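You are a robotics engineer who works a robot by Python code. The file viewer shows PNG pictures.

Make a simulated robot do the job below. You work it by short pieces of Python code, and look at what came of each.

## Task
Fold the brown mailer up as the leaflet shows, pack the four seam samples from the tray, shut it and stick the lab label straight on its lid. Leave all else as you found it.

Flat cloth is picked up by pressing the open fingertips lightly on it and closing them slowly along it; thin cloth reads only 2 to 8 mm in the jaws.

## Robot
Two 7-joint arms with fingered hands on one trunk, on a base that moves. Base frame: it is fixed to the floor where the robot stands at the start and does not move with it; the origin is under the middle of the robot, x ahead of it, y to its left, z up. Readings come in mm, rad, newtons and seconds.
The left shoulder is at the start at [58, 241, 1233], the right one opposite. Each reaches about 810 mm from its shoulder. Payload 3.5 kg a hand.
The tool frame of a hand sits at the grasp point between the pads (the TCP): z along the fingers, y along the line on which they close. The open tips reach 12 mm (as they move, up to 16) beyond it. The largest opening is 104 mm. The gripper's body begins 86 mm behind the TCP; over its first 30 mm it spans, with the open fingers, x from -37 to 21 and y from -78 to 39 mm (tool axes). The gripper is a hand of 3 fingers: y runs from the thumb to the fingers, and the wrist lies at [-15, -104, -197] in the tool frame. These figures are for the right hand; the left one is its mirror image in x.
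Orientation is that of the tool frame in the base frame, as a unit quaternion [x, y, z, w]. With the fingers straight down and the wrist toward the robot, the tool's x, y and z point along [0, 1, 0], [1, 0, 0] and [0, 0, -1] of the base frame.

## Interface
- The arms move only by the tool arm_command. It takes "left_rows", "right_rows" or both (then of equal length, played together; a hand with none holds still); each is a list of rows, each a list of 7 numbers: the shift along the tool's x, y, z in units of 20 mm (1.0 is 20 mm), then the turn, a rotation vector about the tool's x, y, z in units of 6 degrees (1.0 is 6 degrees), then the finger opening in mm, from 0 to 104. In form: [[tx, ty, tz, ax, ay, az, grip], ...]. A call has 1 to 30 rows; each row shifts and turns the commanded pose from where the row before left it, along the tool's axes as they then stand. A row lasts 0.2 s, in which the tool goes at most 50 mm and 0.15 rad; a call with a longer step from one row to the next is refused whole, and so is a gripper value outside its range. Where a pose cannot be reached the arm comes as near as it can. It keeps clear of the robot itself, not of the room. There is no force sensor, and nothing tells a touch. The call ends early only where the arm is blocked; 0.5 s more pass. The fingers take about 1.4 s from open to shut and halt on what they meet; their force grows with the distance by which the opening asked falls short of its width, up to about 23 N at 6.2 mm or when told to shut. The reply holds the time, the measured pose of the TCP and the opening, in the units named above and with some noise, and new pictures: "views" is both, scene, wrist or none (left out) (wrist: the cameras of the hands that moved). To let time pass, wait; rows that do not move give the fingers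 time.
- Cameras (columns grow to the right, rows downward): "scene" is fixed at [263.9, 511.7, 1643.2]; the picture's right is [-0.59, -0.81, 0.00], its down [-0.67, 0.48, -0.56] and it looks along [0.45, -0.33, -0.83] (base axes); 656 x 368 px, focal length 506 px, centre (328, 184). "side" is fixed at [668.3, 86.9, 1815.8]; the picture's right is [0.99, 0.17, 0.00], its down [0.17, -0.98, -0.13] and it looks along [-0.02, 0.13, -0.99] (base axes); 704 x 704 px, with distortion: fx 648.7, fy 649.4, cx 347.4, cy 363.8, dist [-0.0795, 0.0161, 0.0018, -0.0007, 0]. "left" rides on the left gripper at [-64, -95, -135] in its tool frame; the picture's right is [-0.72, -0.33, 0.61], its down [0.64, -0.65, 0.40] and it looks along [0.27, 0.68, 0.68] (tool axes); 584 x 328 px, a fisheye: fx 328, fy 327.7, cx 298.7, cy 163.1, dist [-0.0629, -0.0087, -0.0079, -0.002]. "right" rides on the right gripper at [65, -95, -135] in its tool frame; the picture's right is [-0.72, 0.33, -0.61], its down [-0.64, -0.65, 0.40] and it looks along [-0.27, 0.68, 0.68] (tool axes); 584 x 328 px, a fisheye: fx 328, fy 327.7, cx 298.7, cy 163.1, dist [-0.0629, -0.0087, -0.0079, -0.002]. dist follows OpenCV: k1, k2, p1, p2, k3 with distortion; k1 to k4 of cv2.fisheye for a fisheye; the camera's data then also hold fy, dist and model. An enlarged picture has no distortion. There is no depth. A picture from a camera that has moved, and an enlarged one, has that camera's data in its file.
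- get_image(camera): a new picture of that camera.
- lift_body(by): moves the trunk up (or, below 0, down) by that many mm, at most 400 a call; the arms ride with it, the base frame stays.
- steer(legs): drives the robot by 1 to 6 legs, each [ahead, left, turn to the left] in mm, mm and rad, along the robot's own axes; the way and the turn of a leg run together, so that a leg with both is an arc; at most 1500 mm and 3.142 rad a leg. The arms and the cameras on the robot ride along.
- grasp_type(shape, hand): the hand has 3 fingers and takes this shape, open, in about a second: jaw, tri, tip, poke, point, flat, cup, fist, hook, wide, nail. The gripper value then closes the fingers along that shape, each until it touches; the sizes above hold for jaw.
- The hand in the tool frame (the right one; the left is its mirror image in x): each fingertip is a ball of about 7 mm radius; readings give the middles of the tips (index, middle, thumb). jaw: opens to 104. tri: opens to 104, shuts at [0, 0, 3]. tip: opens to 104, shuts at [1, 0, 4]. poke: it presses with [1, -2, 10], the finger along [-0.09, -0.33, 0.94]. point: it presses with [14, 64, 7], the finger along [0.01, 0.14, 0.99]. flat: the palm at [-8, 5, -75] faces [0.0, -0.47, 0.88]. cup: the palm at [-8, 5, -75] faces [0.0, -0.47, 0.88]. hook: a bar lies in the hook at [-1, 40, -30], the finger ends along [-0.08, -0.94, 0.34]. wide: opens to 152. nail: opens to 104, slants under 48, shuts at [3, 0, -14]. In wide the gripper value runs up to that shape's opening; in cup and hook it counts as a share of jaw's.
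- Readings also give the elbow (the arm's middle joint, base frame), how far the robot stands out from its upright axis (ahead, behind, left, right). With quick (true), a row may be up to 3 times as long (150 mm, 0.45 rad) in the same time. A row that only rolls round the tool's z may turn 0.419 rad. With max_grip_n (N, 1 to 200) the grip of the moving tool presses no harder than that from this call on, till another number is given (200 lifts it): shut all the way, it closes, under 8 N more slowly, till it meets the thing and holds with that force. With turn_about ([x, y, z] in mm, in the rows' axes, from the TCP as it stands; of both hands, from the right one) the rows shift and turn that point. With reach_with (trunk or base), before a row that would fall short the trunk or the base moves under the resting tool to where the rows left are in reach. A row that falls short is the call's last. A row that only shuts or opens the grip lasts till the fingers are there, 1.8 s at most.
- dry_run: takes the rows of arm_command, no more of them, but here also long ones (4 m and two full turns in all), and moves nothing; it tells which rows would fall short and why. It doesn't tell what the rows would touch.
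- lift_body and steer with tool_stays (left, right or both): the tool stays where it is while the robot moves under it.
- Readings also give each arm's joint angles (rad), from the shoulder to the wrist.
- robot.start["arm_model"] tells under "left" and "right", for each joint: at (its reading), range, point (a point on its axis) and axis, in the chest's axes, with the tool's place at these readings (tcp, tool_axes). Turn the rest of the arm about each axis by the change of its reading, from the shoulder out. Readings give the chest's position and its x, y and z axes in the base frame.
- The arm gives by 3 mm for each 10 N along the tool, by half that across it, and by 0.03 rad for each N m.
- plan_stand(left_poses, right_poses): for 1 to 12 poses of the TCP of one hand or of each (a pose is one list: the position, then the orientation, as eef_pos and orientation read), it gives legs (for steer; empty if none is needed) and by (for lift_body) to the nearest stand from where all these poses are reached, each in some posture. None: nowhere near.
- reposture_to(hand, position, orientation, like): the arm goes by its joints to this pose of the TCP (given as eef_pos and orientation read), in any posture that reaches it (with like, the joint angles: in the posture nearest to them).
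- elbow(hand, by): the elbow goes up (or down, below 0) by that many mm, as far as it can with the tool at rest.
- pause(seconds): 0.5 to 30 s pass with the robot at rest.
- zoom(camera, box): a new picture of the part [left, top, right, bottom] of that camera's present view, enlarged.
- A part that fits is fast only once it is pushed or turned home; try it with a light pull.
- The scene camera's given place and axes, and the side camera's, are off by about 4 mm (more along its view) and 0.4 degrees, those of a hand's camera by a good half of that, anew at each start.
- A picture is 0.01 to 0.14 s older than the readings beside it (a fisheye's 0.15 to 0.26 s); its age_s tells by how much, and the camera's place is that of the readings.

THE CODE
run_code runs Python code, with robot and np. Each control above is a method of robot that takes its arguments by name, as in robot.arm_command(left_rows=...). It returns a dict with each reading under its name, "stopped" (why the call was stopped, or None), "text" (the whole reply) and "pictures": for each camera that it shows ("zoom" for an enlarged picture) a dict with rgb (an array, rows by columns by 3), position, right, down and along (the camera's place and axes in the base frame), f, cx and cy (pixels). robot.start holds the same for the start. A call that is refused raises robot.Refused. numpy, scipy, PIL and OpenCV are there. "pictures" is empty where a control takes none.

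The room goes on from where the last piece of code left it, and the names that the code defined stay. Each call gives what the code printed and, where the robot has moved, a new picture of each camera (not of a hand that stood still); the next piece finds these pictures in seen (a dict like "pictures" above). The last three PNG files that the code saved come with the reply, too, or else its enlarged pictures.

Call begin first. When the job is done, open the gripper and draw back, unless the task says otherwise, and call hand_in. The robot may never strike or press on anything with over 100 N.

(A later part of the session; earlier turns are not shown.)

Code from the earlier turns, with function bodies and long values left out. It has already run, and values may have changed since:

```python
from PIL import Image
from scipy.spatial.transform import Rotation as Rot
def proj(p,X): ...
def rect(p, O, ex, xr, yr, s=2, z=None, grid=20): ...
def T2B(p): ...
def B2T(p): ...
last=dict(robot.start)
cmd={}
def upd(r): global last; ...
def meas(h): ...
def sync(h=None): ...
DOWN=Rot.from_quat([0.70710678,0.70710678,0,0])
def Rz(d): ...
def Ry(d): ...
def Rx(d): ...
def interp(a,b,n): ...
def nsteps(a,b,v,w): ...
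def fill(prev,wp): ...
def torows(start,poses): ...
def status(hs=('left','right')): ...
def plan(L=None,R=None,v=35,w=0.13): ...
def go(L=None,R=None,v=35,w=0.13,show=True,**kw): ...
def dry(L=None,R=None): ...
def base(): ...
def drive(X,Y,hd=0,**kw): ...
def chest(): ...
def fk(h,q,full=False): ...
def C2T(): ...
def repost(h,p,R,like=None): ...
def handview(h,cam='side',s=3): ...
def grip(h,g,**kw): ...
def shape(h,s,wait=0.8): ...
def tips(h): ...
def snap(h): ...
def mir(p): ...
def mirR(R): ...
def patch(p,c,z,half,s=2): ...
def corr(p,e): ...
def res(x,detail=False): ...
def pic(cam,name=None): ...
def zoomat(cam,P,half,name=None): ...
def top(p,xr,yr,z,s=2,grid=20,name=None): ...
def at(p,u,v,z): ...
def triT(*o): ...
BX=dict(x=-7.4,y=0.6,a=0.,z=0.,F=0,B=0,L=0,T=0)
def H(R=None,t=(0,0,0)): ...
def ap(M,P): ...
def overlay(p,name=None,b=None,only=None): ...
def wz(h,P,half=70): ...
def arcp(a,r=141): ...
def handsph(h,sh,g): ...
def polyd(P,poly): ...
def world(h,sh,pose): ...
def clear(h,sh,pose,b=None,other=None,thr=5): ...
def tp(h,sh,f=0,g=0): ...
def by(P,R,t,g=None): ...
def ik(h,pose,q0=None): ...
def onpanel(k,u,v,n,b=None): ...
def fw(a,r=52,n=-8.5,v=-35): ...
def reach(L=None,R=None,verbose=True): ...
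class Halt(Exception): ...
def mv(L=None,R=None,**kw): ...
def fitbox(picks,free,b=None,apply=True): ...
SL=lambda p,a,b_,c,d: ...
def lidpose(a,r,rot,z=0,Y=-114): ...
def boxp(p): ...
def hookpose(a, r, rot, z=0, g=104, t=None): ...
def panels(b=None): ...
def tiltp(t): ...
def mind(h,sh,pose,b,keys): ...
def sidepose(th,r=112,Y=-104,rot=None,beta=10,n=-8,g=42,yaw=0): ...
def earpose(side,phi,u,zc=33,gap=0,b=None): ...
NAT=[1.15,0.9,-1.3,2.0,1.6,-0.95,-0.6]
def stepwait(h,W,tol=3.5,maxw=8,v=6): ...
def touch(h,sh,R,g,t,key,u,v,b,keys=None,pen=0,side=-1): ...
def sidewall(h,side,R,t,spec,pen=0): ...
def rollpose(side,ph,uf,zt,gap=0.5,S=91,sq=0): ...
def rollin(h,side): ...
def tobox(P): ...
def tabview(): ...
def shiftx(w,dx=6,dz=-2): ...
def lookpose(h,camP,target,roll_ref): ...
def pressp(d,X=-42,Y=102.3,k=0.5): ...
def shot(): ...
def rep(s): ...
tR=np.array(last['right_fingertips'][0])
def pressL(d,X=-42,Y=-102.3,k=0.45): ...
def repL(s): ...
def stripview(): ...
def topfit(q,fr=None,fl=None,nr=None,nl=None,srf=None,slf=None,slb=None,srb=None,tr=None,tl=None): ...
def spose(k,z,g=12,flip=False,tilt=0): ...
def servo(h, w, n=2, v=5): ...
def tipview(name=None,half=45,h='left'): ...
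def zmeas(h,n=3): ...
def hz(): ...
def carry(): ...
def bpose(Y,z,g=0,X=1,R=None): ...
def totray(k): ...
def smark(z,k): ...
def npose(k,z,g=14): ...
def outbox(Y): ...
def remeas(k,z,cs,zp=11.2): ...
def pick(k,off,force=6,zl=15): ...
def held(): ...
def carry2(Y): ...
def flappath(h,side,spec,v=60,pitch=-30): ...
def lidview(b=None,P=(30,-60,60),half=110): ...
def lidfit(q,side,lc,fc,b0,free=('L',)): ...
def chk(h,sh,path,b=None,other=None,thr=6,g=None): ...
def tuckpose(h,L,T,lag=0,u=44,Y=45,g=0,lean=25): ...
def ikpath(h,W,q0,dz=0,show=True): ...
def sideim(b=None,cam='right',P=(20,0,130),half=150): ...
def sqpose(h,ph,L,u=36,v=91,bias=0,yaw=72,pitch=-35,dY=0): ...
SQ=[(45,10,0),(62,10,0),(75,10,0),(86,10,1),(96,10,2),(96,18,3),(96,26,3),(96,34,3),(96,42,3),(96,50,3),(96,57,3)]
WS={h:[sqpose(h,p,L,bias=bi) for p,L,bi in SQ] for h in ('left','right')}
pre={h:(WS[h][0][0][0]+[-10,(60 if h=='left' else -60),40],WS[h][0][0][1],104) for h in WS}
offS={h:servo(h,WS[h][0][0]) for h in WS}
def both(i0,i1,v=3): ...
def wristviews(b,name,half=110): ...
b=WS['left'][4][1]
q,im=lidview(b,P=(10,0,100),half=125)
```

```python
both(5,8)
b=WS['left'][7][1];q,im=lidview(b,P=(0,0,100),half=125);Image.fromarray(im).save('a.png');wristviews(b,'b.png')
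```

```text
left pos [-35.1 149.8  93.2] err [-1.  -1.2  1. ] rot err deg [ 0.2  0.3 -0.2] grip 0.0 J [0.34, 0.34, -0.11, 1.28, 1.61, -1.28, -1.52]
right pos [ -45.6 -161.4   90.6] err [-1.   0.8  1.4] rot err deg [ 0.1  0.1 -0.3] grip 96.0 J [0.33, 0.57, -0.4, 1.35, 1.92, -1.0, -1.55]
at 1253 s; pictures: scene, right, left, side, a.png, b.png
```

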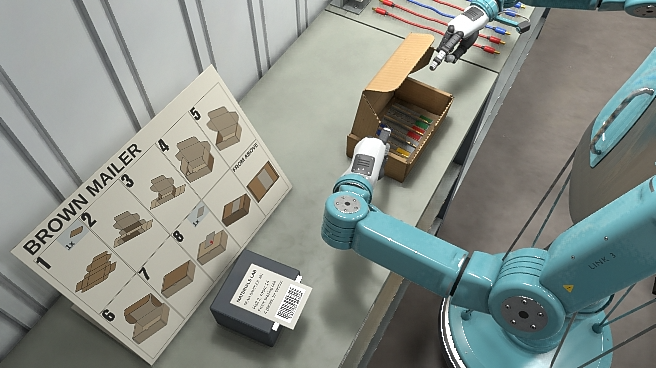

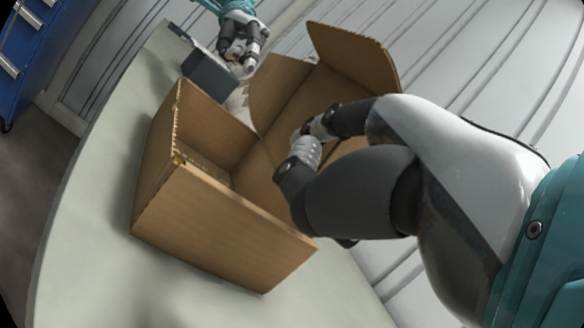

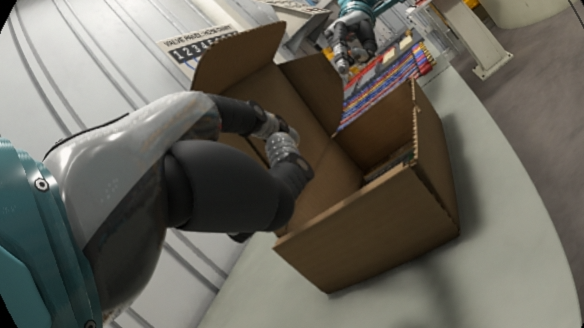

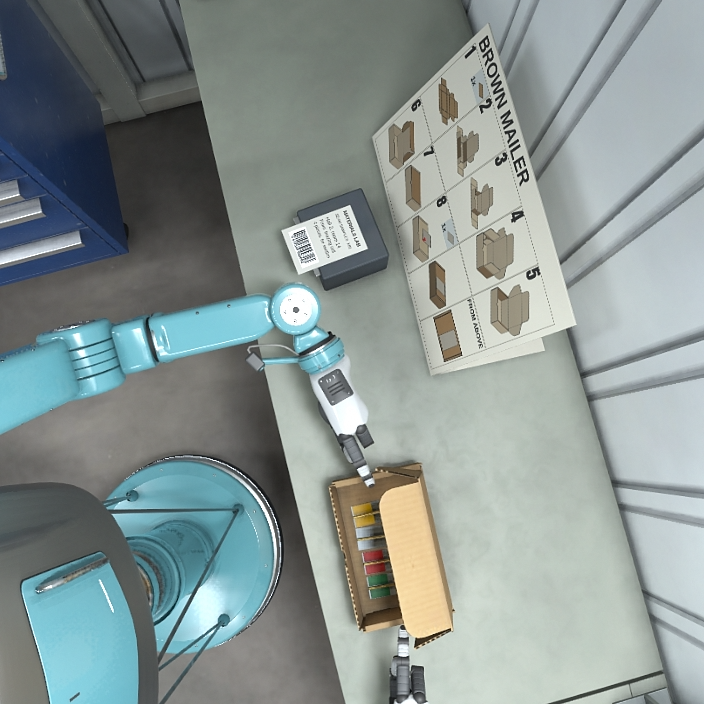

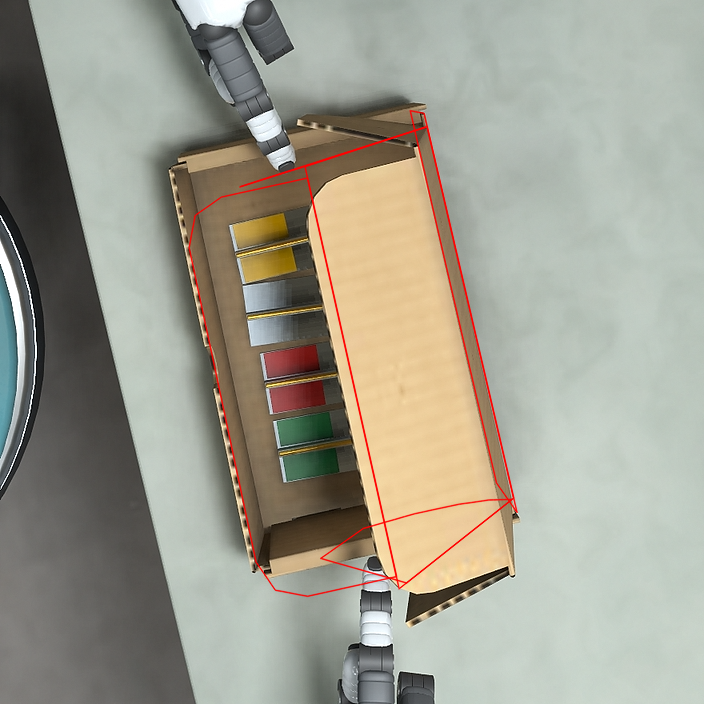

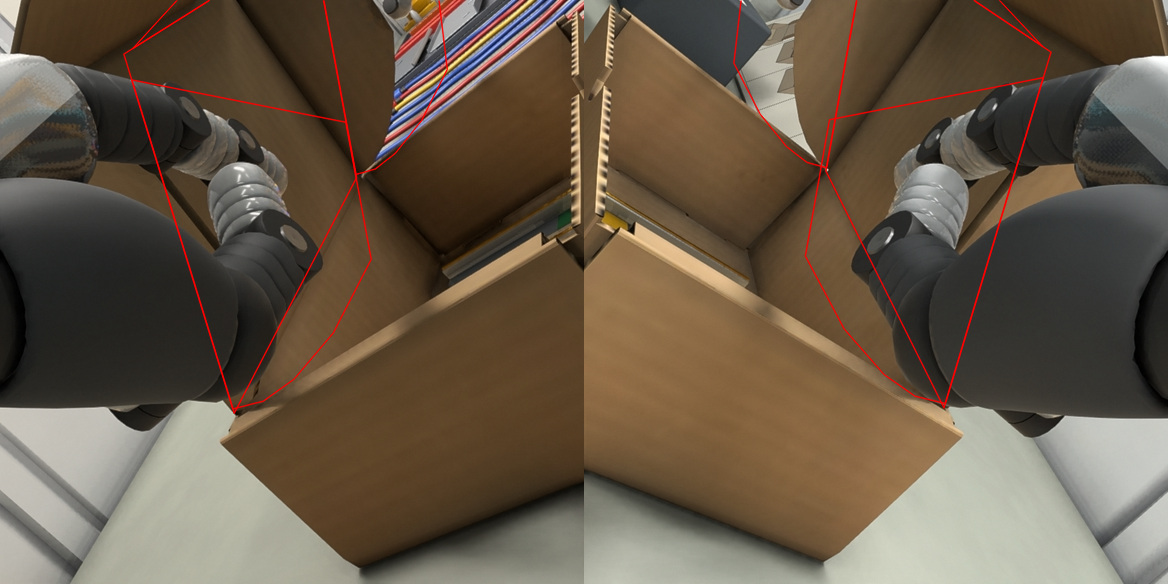

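```python
cl,cr=cmd['left'],cmd['right']
mv(L=[(cl[0]+[-15,10,3],None,None),(cl[0]+[-30,70,40],None,None)],R=[(cr[0]+[-15,-10,3],None,None),(cr[0]+[-30,-70,40],None,None)],v=10)
BX.update(L=10,T=58,LFl=70,LFr=70)
q=zoomat('side',boxp([10,0,100]),125,'a.png');overlay(q,'b.png',only=['L','LFr','LFl','T','B','F'])
```

```text
left pos [-64.8 221.7 132.5] err [-0.7  0.7  0.3] rot err deg [ 0.2  0.3 -0.2] grip 0.0 J [0.23, 0.49, 0.02, 1.45, 1.72, -1.38, -1.44]
right pos [ -73.5 -232.4  131.3] err [ 1.1 -0.2  2.1] rot err deg [ 0.   0.2 -0.3] grip 96.0 J [0.2, 0.77, -0.28, 1.5, 2.05, -1.07, -1.53]
at 1255 s; pictures: scene, right, left, side, a.png, b.png
```

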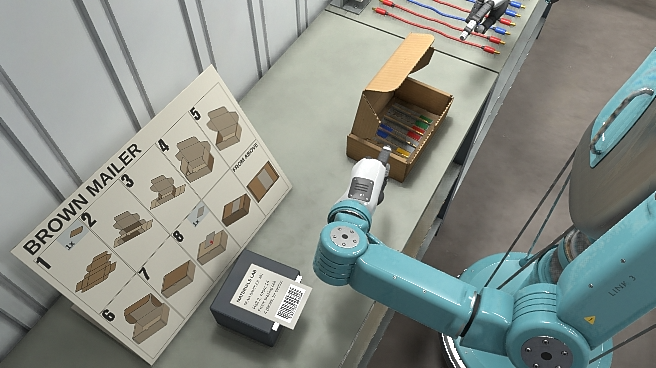

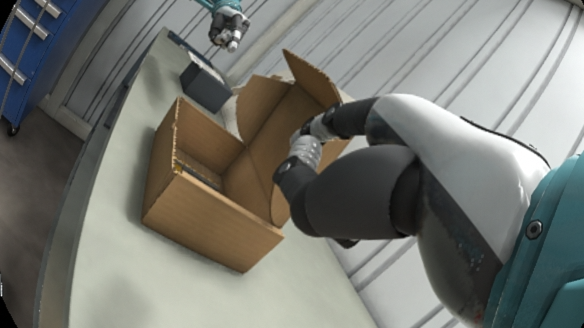

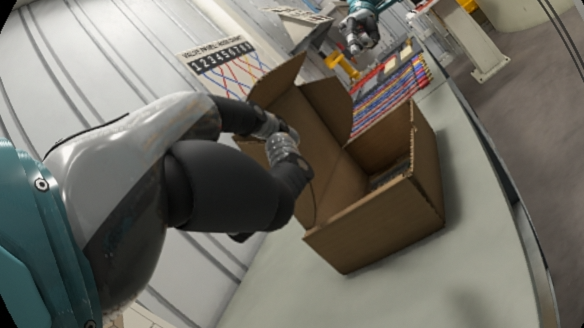

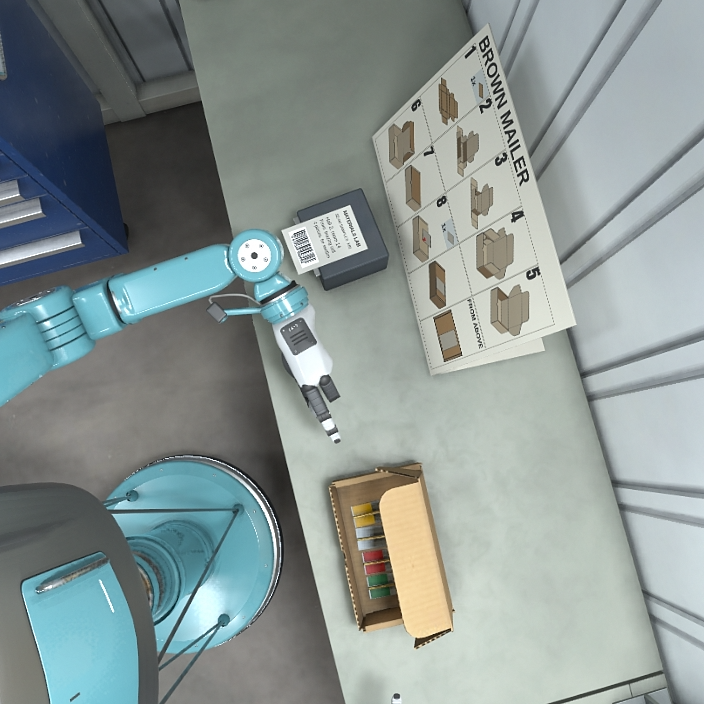

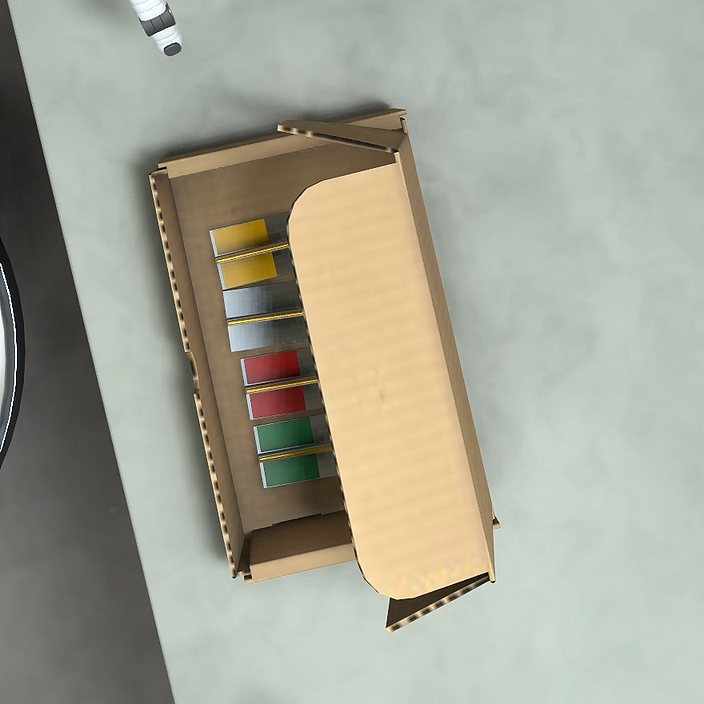

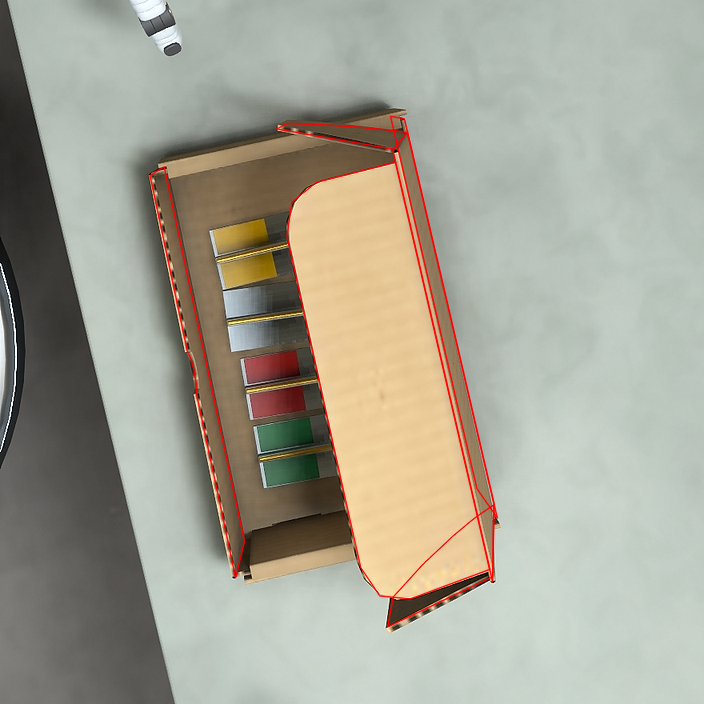

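```python
def strad(h,L,ph=95,ut=31,vt=92,vf=96,Yf=48,tilt=10,bias=0,push=0,out=0,up=0):
    sg=1 if h=='left' else -1;b=dict(BX,L=L,LFl=ph,LFr=ph)
    M=panels(b)['L'][0];Rm=M[:3,:3]
    Yt=98.2+8.1-ut*np.sin(np.radians(95-90))
    Pt=np.array([vt,sg*Yt,ut]);Pf=np.array([vf,sg*Yf,-8.])
    y=Pf-Pt;g=np.linalg.norm(y)-14.6;y/=np.linalg.norm(y)
    z=np.array([-1.,0,0]);z-=y*(z@y);z/=np.linalg.norm(z)
    inw=np.array([0,-sg*1.,1.]);inw-=y*(inw@y)+z*(inw@z);inw/=np.linalg.norm(inw)
    z=z*np.cos(np.radians(tilt))+inw*np.sin(np.radians(tilt));x=np.cross(y,z)
    R=Rot.from_matrix(Rm@np.c_[x,y,z])
    P=(Pt+Pf)/2+[up-bias,sg*(out+ut*np.sin(np.radians(95-ph))),push]
    return by(ap(M,P),R,[0,0,3.6],g),b
for tilt in (0,15):
  for h in ('left','right'):
    w,b=strad(h,10,tilt=tilt);print(h,tilt,w[0],round(w[2],1),clear(h,'jaw',w,b,('jaw',strad('right' if h=='left' else 'left',10,tilt=tilt)[0]),thr=12))
    w,b=strad(h,57,tilt=tilt);print('  ',clear(h,'jaw',w,b,thr=12))
    for dz in (0,-100): print('  ',dz,ikpath(h,[strad(h,L,tilt=tilt)[0] for L in (10,22,34,46,57)],NAT,dz,False))
ikpath('left',[strad('left',L)[0] for L in (10,22,34,46,57)],NAT)
```

```text
left 0 [ 18.1  69.4 163.1] 53.4 L-I3 -4.8; T-I2 -1.9; LFl-T3 0.5
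   L-I3 -4.8; T-I2 -1.9; LFl-T3 0.5
   0 (0.56, np.float64(0.1), 0.4)
   -100 (0.3, np.float64(0.0), 0.44)
right 0 [ 13.3 -82.5 163.1] 53.4 L-I3 -4.8; T-I2 -1.9; LFr-T3 0.5
   L-I3 -4.8; T-I2 -1.9; LFr-T3 0.5
   0 (0.53, np.float64(0.1), 0.42)
   -100 (0.28, np.float64(0.0), 0.45)
left 15 [ 18.9  69.9 163.1] 53.4 L-I3 -4.8; T-I2 5.2; LFl-T3 0.5
   L-I3 -4.8; T-I2 5.2; LFl-T3 0.5
   0 (0.62, np.float64(0.0), 0.43)
   -100 (0.36, np.float64(0.0), 0.42)
right 15 [ 14.1 -83.  163.1] 53.4 L-I3 -4.8; T-I2 5.2; LFr-T3 0.5
   L-I3 -4.8; T-I2 5.2; LFr-T3 0.5
   0 (0.59, np.float64(0.0), 0.43)
   -100 (0.33, np.float64(0.0), 0.43)
    [1.08, 0.62, -1.27, 1.57, 1.27, -0.73, -0.17] 0.0
    [0.93, 0.7, -1.23, 1.78, 0.88, -0.61, 0.01] 0.0
    [0.69, 0.72, -1.11, 1.9, 0.46, -0.52, 0.1] 0.0
    [0.41, 0.68, -0.95, 1.92, 0.09, -0.38, 0.1] 0.0
    [0.16, 0.57, -0.77, 1.85, -0.17, -0.16, 0.01] 0.0
at 1255 s; pictures: none, as the robot has not moved
```

```python
def strad(h,L,ph=95,ut=31,vt=92,vf=97,Yf=48,uf=-12.8,tilt=18,bias=0,push=0,out=0,up=0):
    sg=1 if h=='left' else -1;b=dict(BX,L=L,LFl=ph,LFr=ph)
    M=panels(b)['L'][0];Rm=M[:3,:3]
    Yt=98.2+7.8-ut*np.sin(np.radians(95-90))
    Pt=np.array([vt,sg*Yt,ut]);Pf=np.array([vf,sg*Yf,uf])
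    y=Pf-Pt;g=np.linalg.norm(y)-14.6;y/=np.linalg.norm(y)
    z=np.array([-1.,0,0]);z-=y*(z@y);z/=np.linalg.norm(z)
    inw=np.array([0,-sg*1.,1.]);inw-=y*(inw@y)+z*(inw@z);inw/=np.linalg.norm(inw)
    z=z*np.cos(np.radians(tilt))+inw*np.sin(np.radians(tilt));x=np.cross(y,z)
    R=Rot.from_matrix(Rm@np.c_[x,y,z])
    P=(Pt+Pf)/2+[up-bias,sg*(out+ut*np.sin(np.radians(95-ph))),push]
    return by(ap(M,P),R,[0,0,3.6],g),b
H2=('left','right')
w,b=strad('left',10);print(w,clear('left','jaw',w,b,('jaw',strad('right',10)[0]),thr=12))
AP={h:[strad(h,10,70,out=110,up=70,push=0)[0],strad(h,10,70,out=12,up=70,push=-9)[0],strad(h,10,70,out=8,up=0,push=-7)[0]] for h in H2}
shape('left','jaw',0);shape('right','jaw',1.2)
for h in H2: chk(h,'jaw',AP[h],thr=4)
print(reach(AP['left']+[strad('left',L)[0] for L in (10,22,34,46,57)],AP['right']+[strad('right',L)[0] for L in (10,22,34,46,57)]))
```

```text
(array([ 21.3,  69.8, 164. ]), Rotation.from_matrix(array([[ 0.8,  0.6, -0. ],
                            [ 0.5, -0.8, -0.2],
                            [-0.2,  0.2, -1. ]])), np.float64(56.12006662721023)) L-I3 0.2; T-I2 10.7; LFl-T3 0.3
True
at 1261 s; pictures: scene, right, left, side
```

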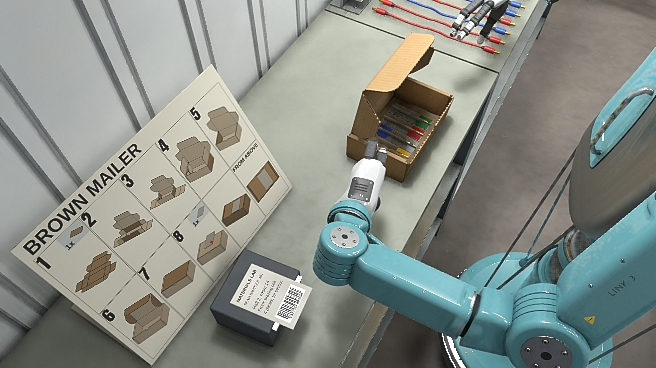

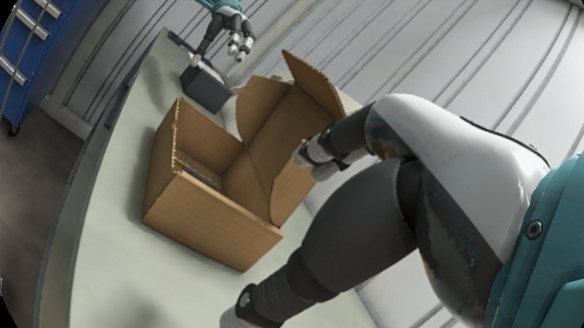

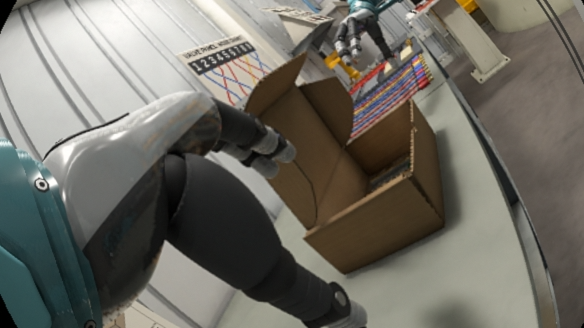

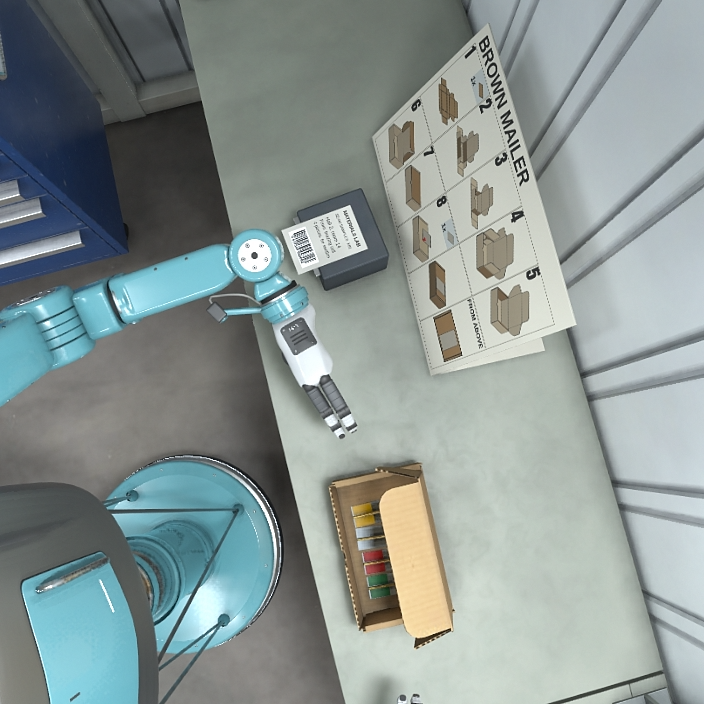

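```python
mv(L=AP['left'][:2],R=AP['right'][:2],v=18);upd(robot.pause(seconds=0.6))
mv(L=AP['left'][2:],R=AP['right'][2:],v=8)
offS={h:servo(h,AP[h][2]) for h in H2};print(offS,last['left_fingertips'],last['right_fingertips'])
def both2(specs,v=3,w=0.05):
    W={h:[strad(h,*s[:2],**s[2]) for s in specs] for h in H2}
    mv(L=[(x[0]+offS['left'],x[1],x[2]) for x,b in W['left']],R=[(x[0]+offS['right'],x[1],x[2]) for x,b in W['right']],v=v,w=w)
    return W['left'][-1][1]
b=both2([(10,72,dict(push=-1)),(11,85,{}),(12,95,dict(bias=1))])
print(last['left_fingertips'],last['right_fingertips'])
q,im=lidview(b,P=(10,0,100),half=125);Image.fromarray(im).save('a.png');wristviews(b,'b.png',130)
```

```text
left pos [ 19.5  95.5 235.1] err [0.1 0.4 0.6] rot err deg [ 0.1 -0.1  0.2] grip 55.7 J [0.74, 0.36, -0.43, 1.61, 1.1, -1.38, -0.34]
right pos [  14.  -107.4  236.7] err [1.  0.7 2.2] rot err deg [-0.1 -0.1 -0.2] grip 55.4 J [0.87, 0.61, -0.74, 1.66, 1.29, -1.11, -0.18]
left pos [ 29.4  91.6 165.8] err [0.5 0.9 0.7] rot err deg [-0. -0. -0.] grip 55.7 J [0.68, 0.32, -0.45, 1.44, 1.09, -1.23, -0.51]
right pos [  23.4 -103.7  167.6] err [0.7 0.8 2.5] rot err deg [-0.1 -0.1 -0.2] grip 55.4 J [0.79, 0.55, -0.77, 1.5, 1.27, -1.0, -0.34]
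{'left': array([-1.3, -0. , -0.9]), 'right': array([-1. , -0.2, -1.4])} [[-6.1, 34.1, 3.5], [11.1, 35.6, 4.0], [-0.9, -36.2, 2.5]] [[5.2, 34.7, 4.4], [-10.8, 35.1, 3.4], [-0.2, -35.1, 2.8]]
left pos [ 16.   71.  162.2] err [-0.9  1.   1. ] rot err deg [-0.   0.1  0.1] grip 58.3 J [0.63, 0.3, -0.48, 1.52, 1.03, -1.2, -0.46]
right pos [ 12.5 -83.2 161.9] err [0.1 0.  1.2] rot err deg [-0.2  0.1 -0.1] grip 56.7 J [0.78, 0.54, -0.82, 1.57, 1.2, -0.94, -0.27]
[[-6.5, 36.1, 4.2], [11.1, 35.6, 4.0], [0.6, -37.5, 3.0]] [[5.2, 34.7, 4.4], [-10.8, 35.1, 3.4], [-1.0, -37.1, 2.8]]
at 1278 s; pictures: scene, right, left, side, a.png, b.png
```

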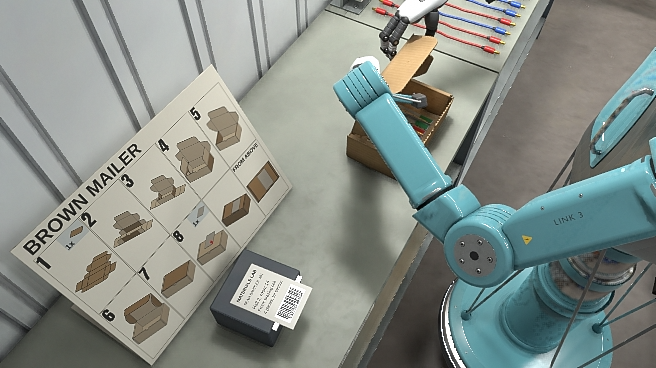

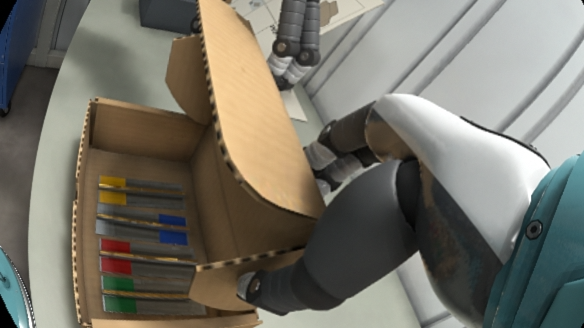

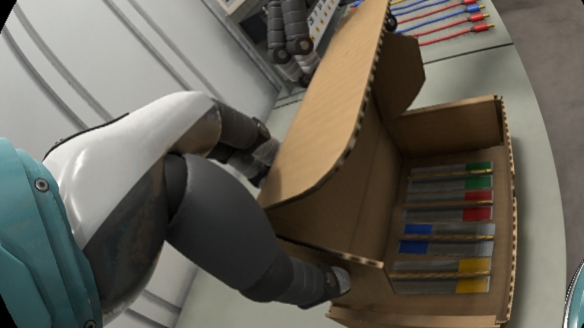

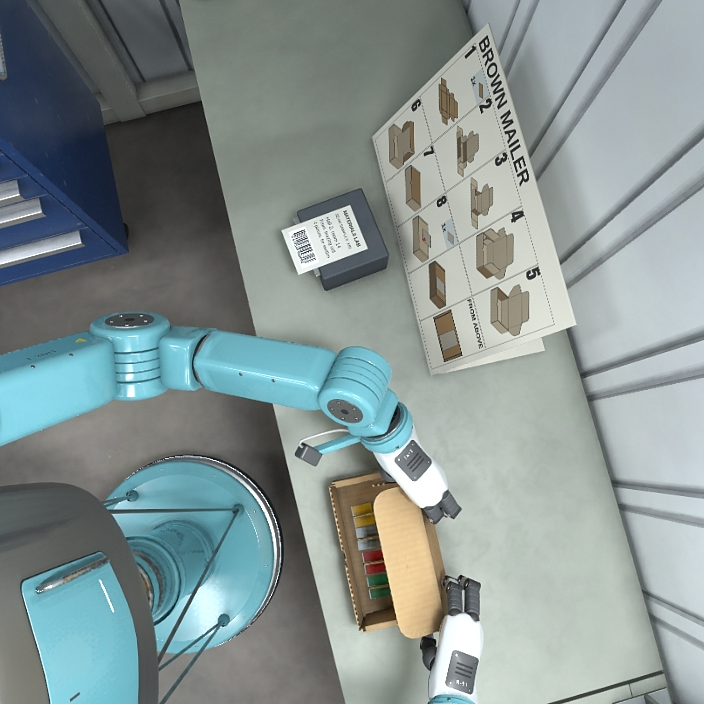

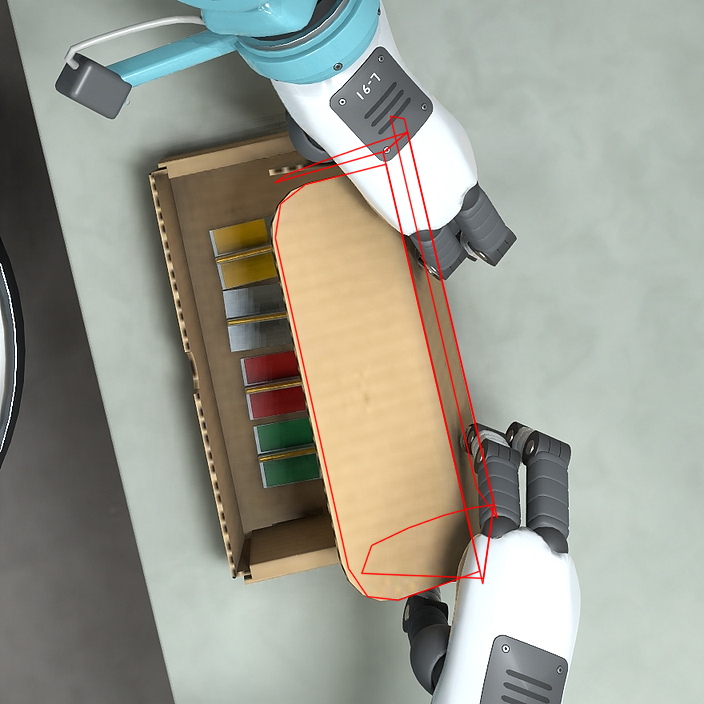

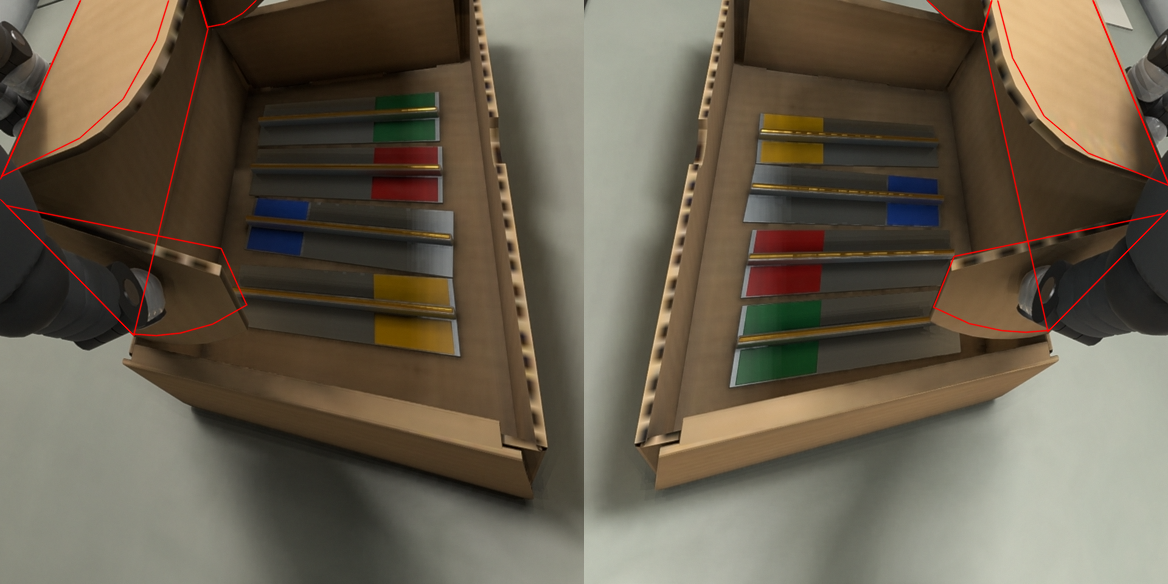

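```python
offS['left']=offS['left']+[0,-2.5,0]
b=both2([(13,95,dict(bias=2)),(21,95,dict(bias=3)),(30,95,dict(bias=3))])
print(last['left_fingertips'],last['right_fingertips'])
q,im=lidview(b,P=(0,0,100),half=125);Image.fromarray(im).save('a.png');wristviews(b,'b.png',130)
```

```text
left pos [ -9.6  69.4 147.5] err [-0.   1.1  1.1] rot err deg [-0.1  0.2  0.1] grip 50.7 J [0.37, 0.38, -0.47, 1.78, 0.89, -0.91, -0.58]
right pos [-12.8 -82.6 147.6] err [ 1.3 -0.2  1.7] rot err deg [-0.1  0.3 -0.3] grip 55.6 J [0.53, 0.63, -0.8, 1.82, 0.87, -0.67, -0.24]
[[-6.3, 33.8, 4.5], [10.0, 31.1, 3.7], [1.3, -34.0, 2.7]] [[5.2, 34.7, 4.4], [-10.8, 35.1, 3.4], [0.0, -36.3, 4.1]]
at 1281 s; pictures: scene, right, left, side, a.png, b.png
```

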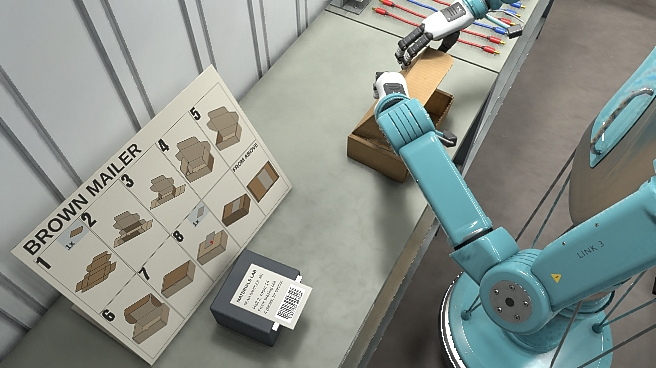

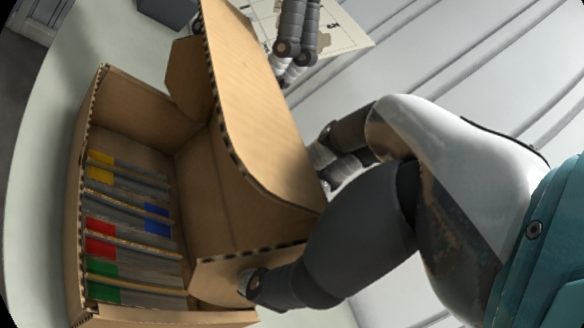

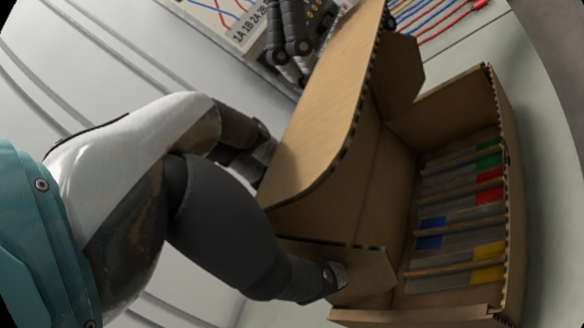

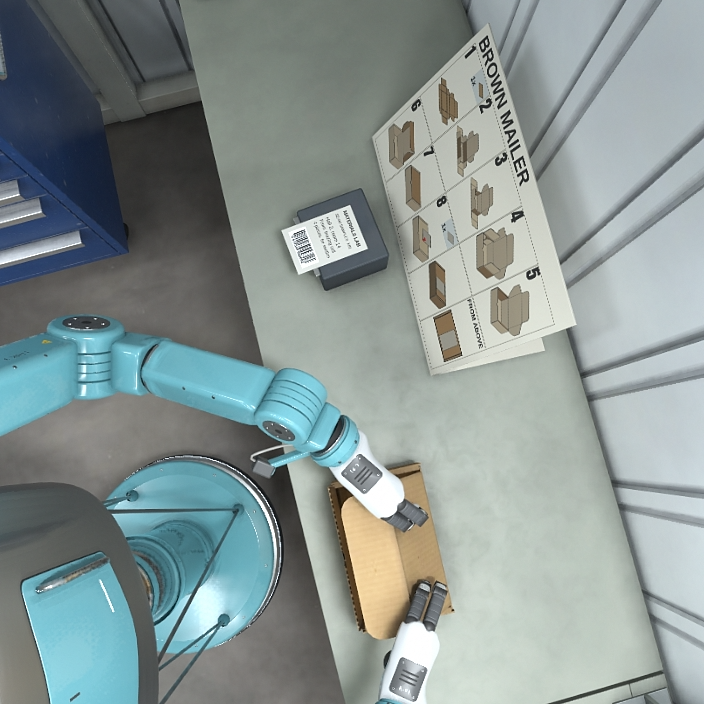

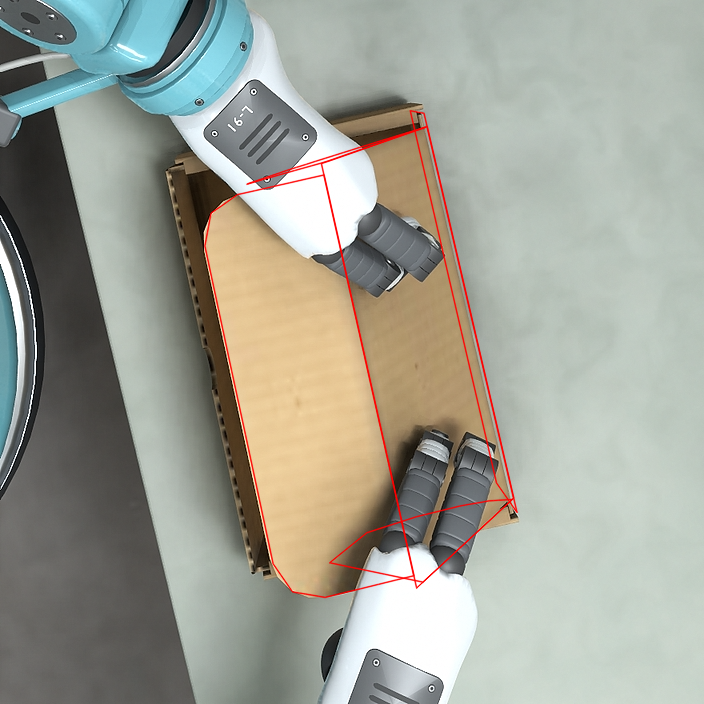

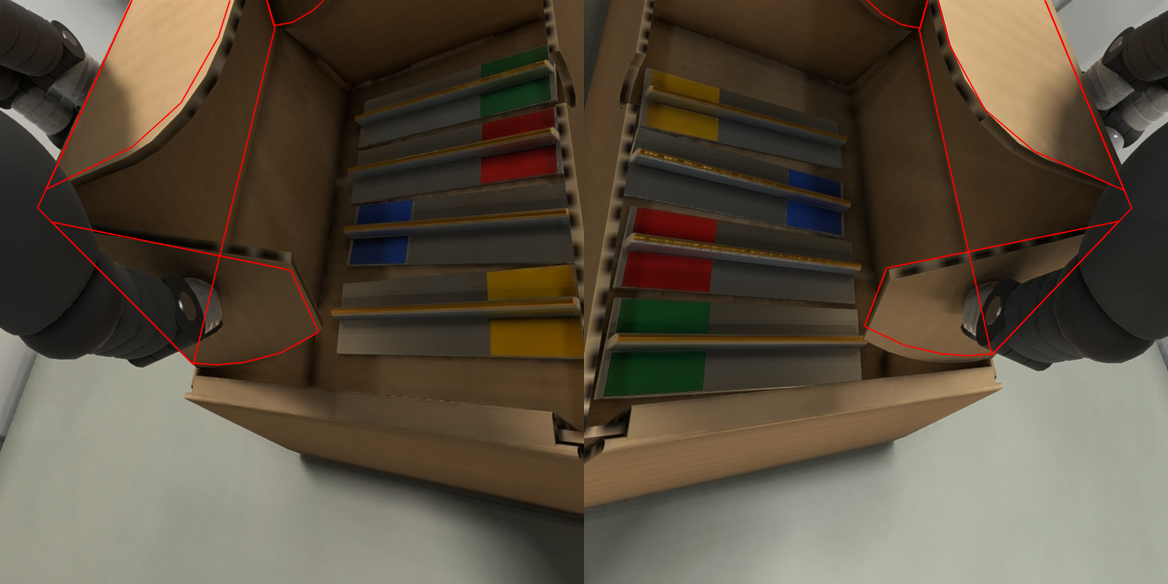

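```python
b=both2([(39,94,dict(bias=2)),(48,94,dict(bias=1)),(57,94,dict(bias=0))])
print(last['left_fingertips'],last['right_fingertips'])
q,im=lidview(b,P=(0,0,100),half=125);Image.fromarray(im).save('a.png');wristviews(b,'b.png',130)
```

```text
left pos [-42.   71.3 114.6] err [-0.2  1.4 -0.3] rot err deg [0.2 0.3 0.1] grip 51.4 J [0.11, 0.5, -0.6, 1.82, 0.96, -0.25, -1.04]
right pos [-45.7 -81.7 116.2] err [0.6 0.2 1.8] rot err deg [-0.   0.  -0.3] grip 48.4 J [0.14, 0.59, -0.7, 1.86, 0.39, -0.16, -0.39]
[[-6.3, 33.8, 4.5], [10.0, 31.1, 3.7], [0.4, -34.6, 2.9]] [[6.1, 31.9, 4.6], [-11.3, 29.7, 4.2], [-1.3, -34.4, 3.5]]
at 1285 s; pictures: scene, right, left, side, a.png, b.png
```

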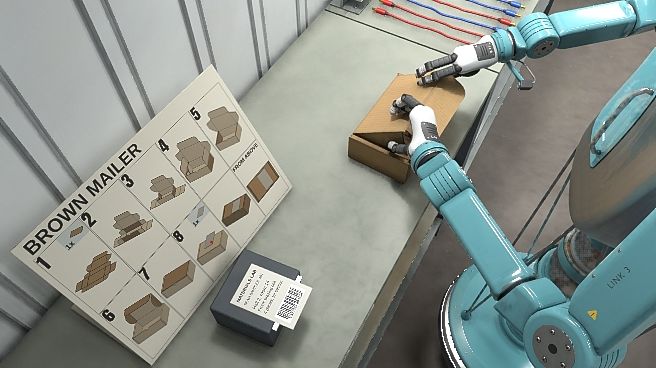

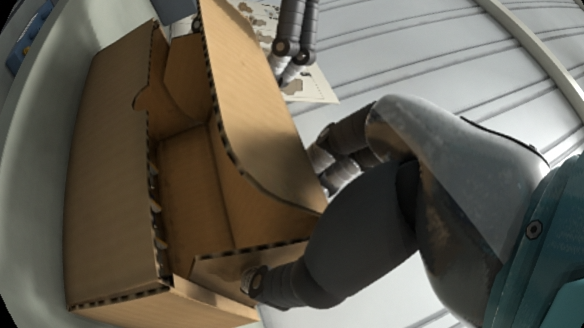

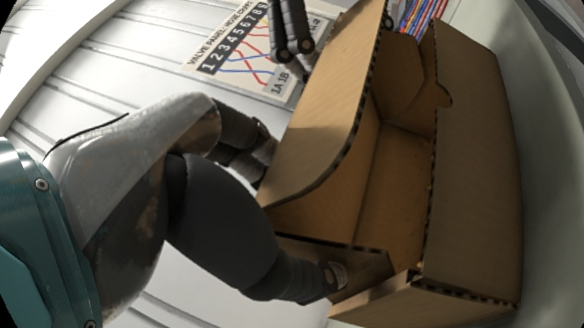

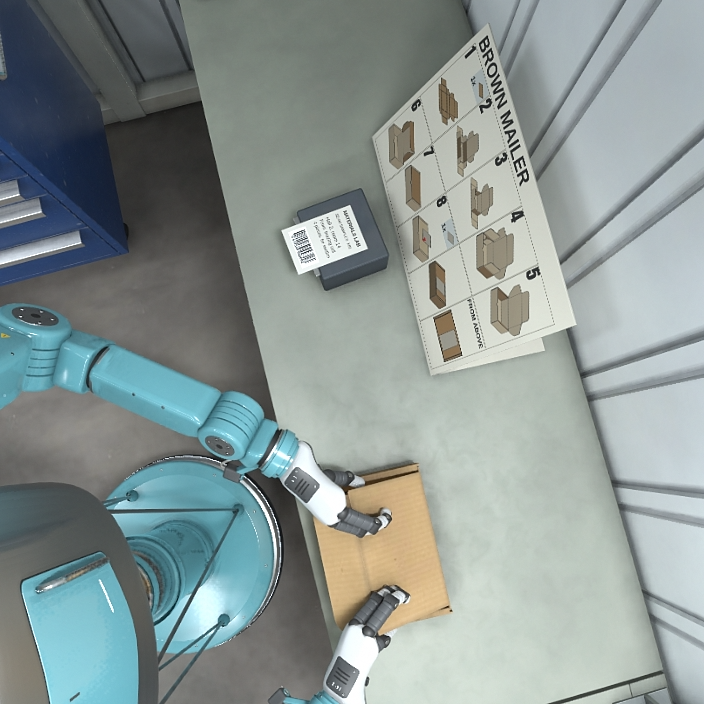

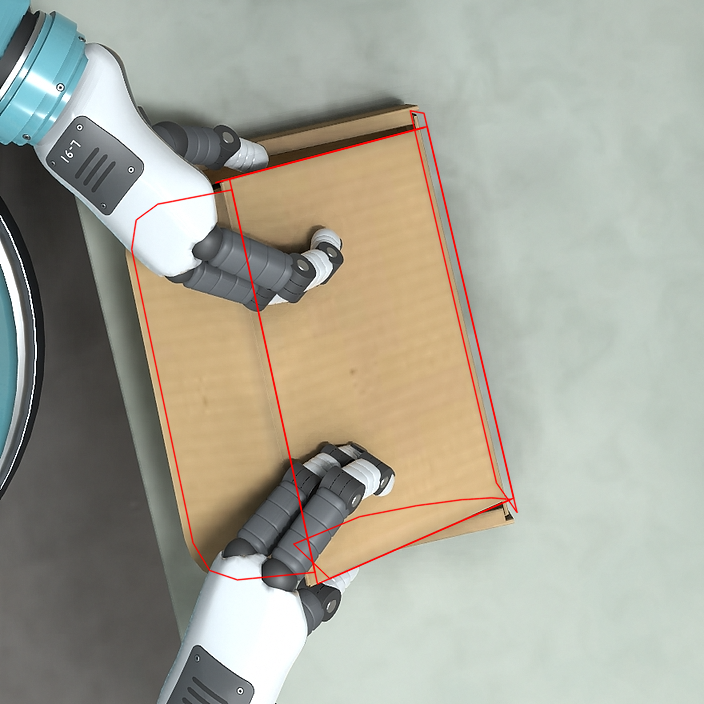

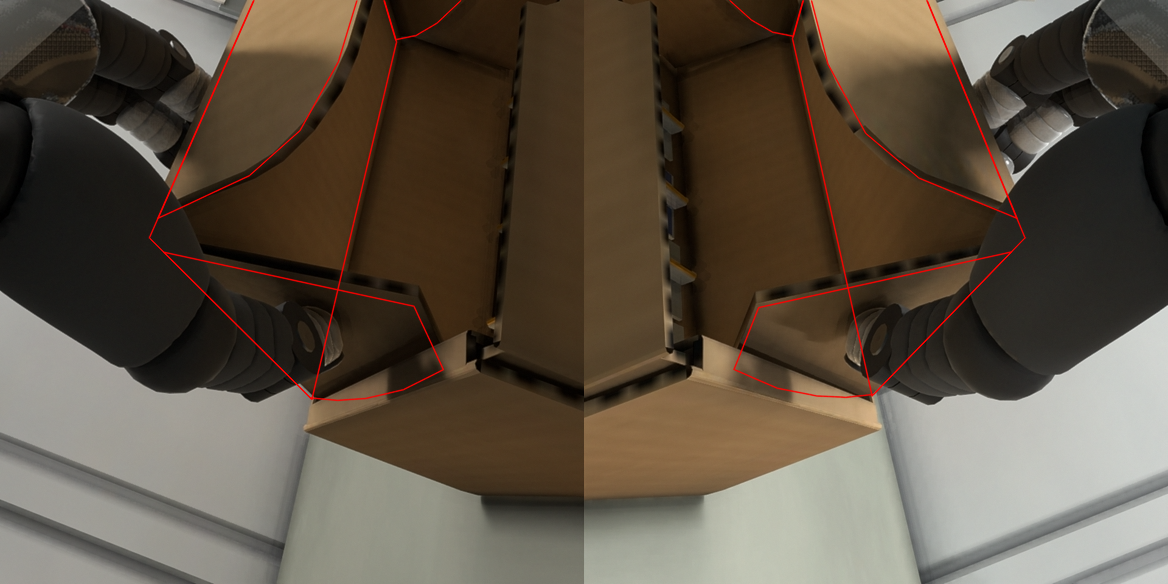

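```python
b=both2([(57,94,dict(out=14))],v=3)
ims=[zoomat('scene',boxp([0,0,70]),85)['rgb']]
b=both2([(57,94,dict(out=16,push=-12))],v=2);ims.append(zoomat('scene',boxp([0,0,70]),85)['rgb'])
upd(robot.pause(seconds=2));ims.append(zoomat('scene',boxp([0,0,70]),85)['rgb'])
Image.fromarray(np.vstack(ims)).save('a.png');wristviews(dict(BX,L=57,LFl=87,LFr=87),'b.png',130)
```

```text
left pos [-41.9  84.8 115.1] err [-0.6  1.   0.2] rot err deg [0.2 0.3 0.1] grip 55.6 J [0.13, 0.56, -0.63, 1.83, 1.02, -0.21, -1.05]
right pos [-45.7 -95.8 116.6] err [1.1 0.1 2.2] rot err deg [-0.   0.  -0.3] grip 55.9 J [0.14, 0.64, -0.71, 1.86, 0.41, -0.13, -0.38]
left pos [-34.4  87.1 123.5] err [ 0.3  1.5 -1.4] rot err deg [0.1 0.4 0. ] grip 55.4 J [0.14, 0.55, -0.6, 1.84, 1.01, -0.25, -1.03]
right pos [-38.8 -98.  126.5] err [1.5 0.2 2.1] rot err deg [-0.   0.  -0.3] grip 55.9 J [0.17, 0.65, -0.71, 1.87, 0.43, -0.15, -0.37]
at 1290 s; pictures: scene, right, left, side, a.png, b.png
```

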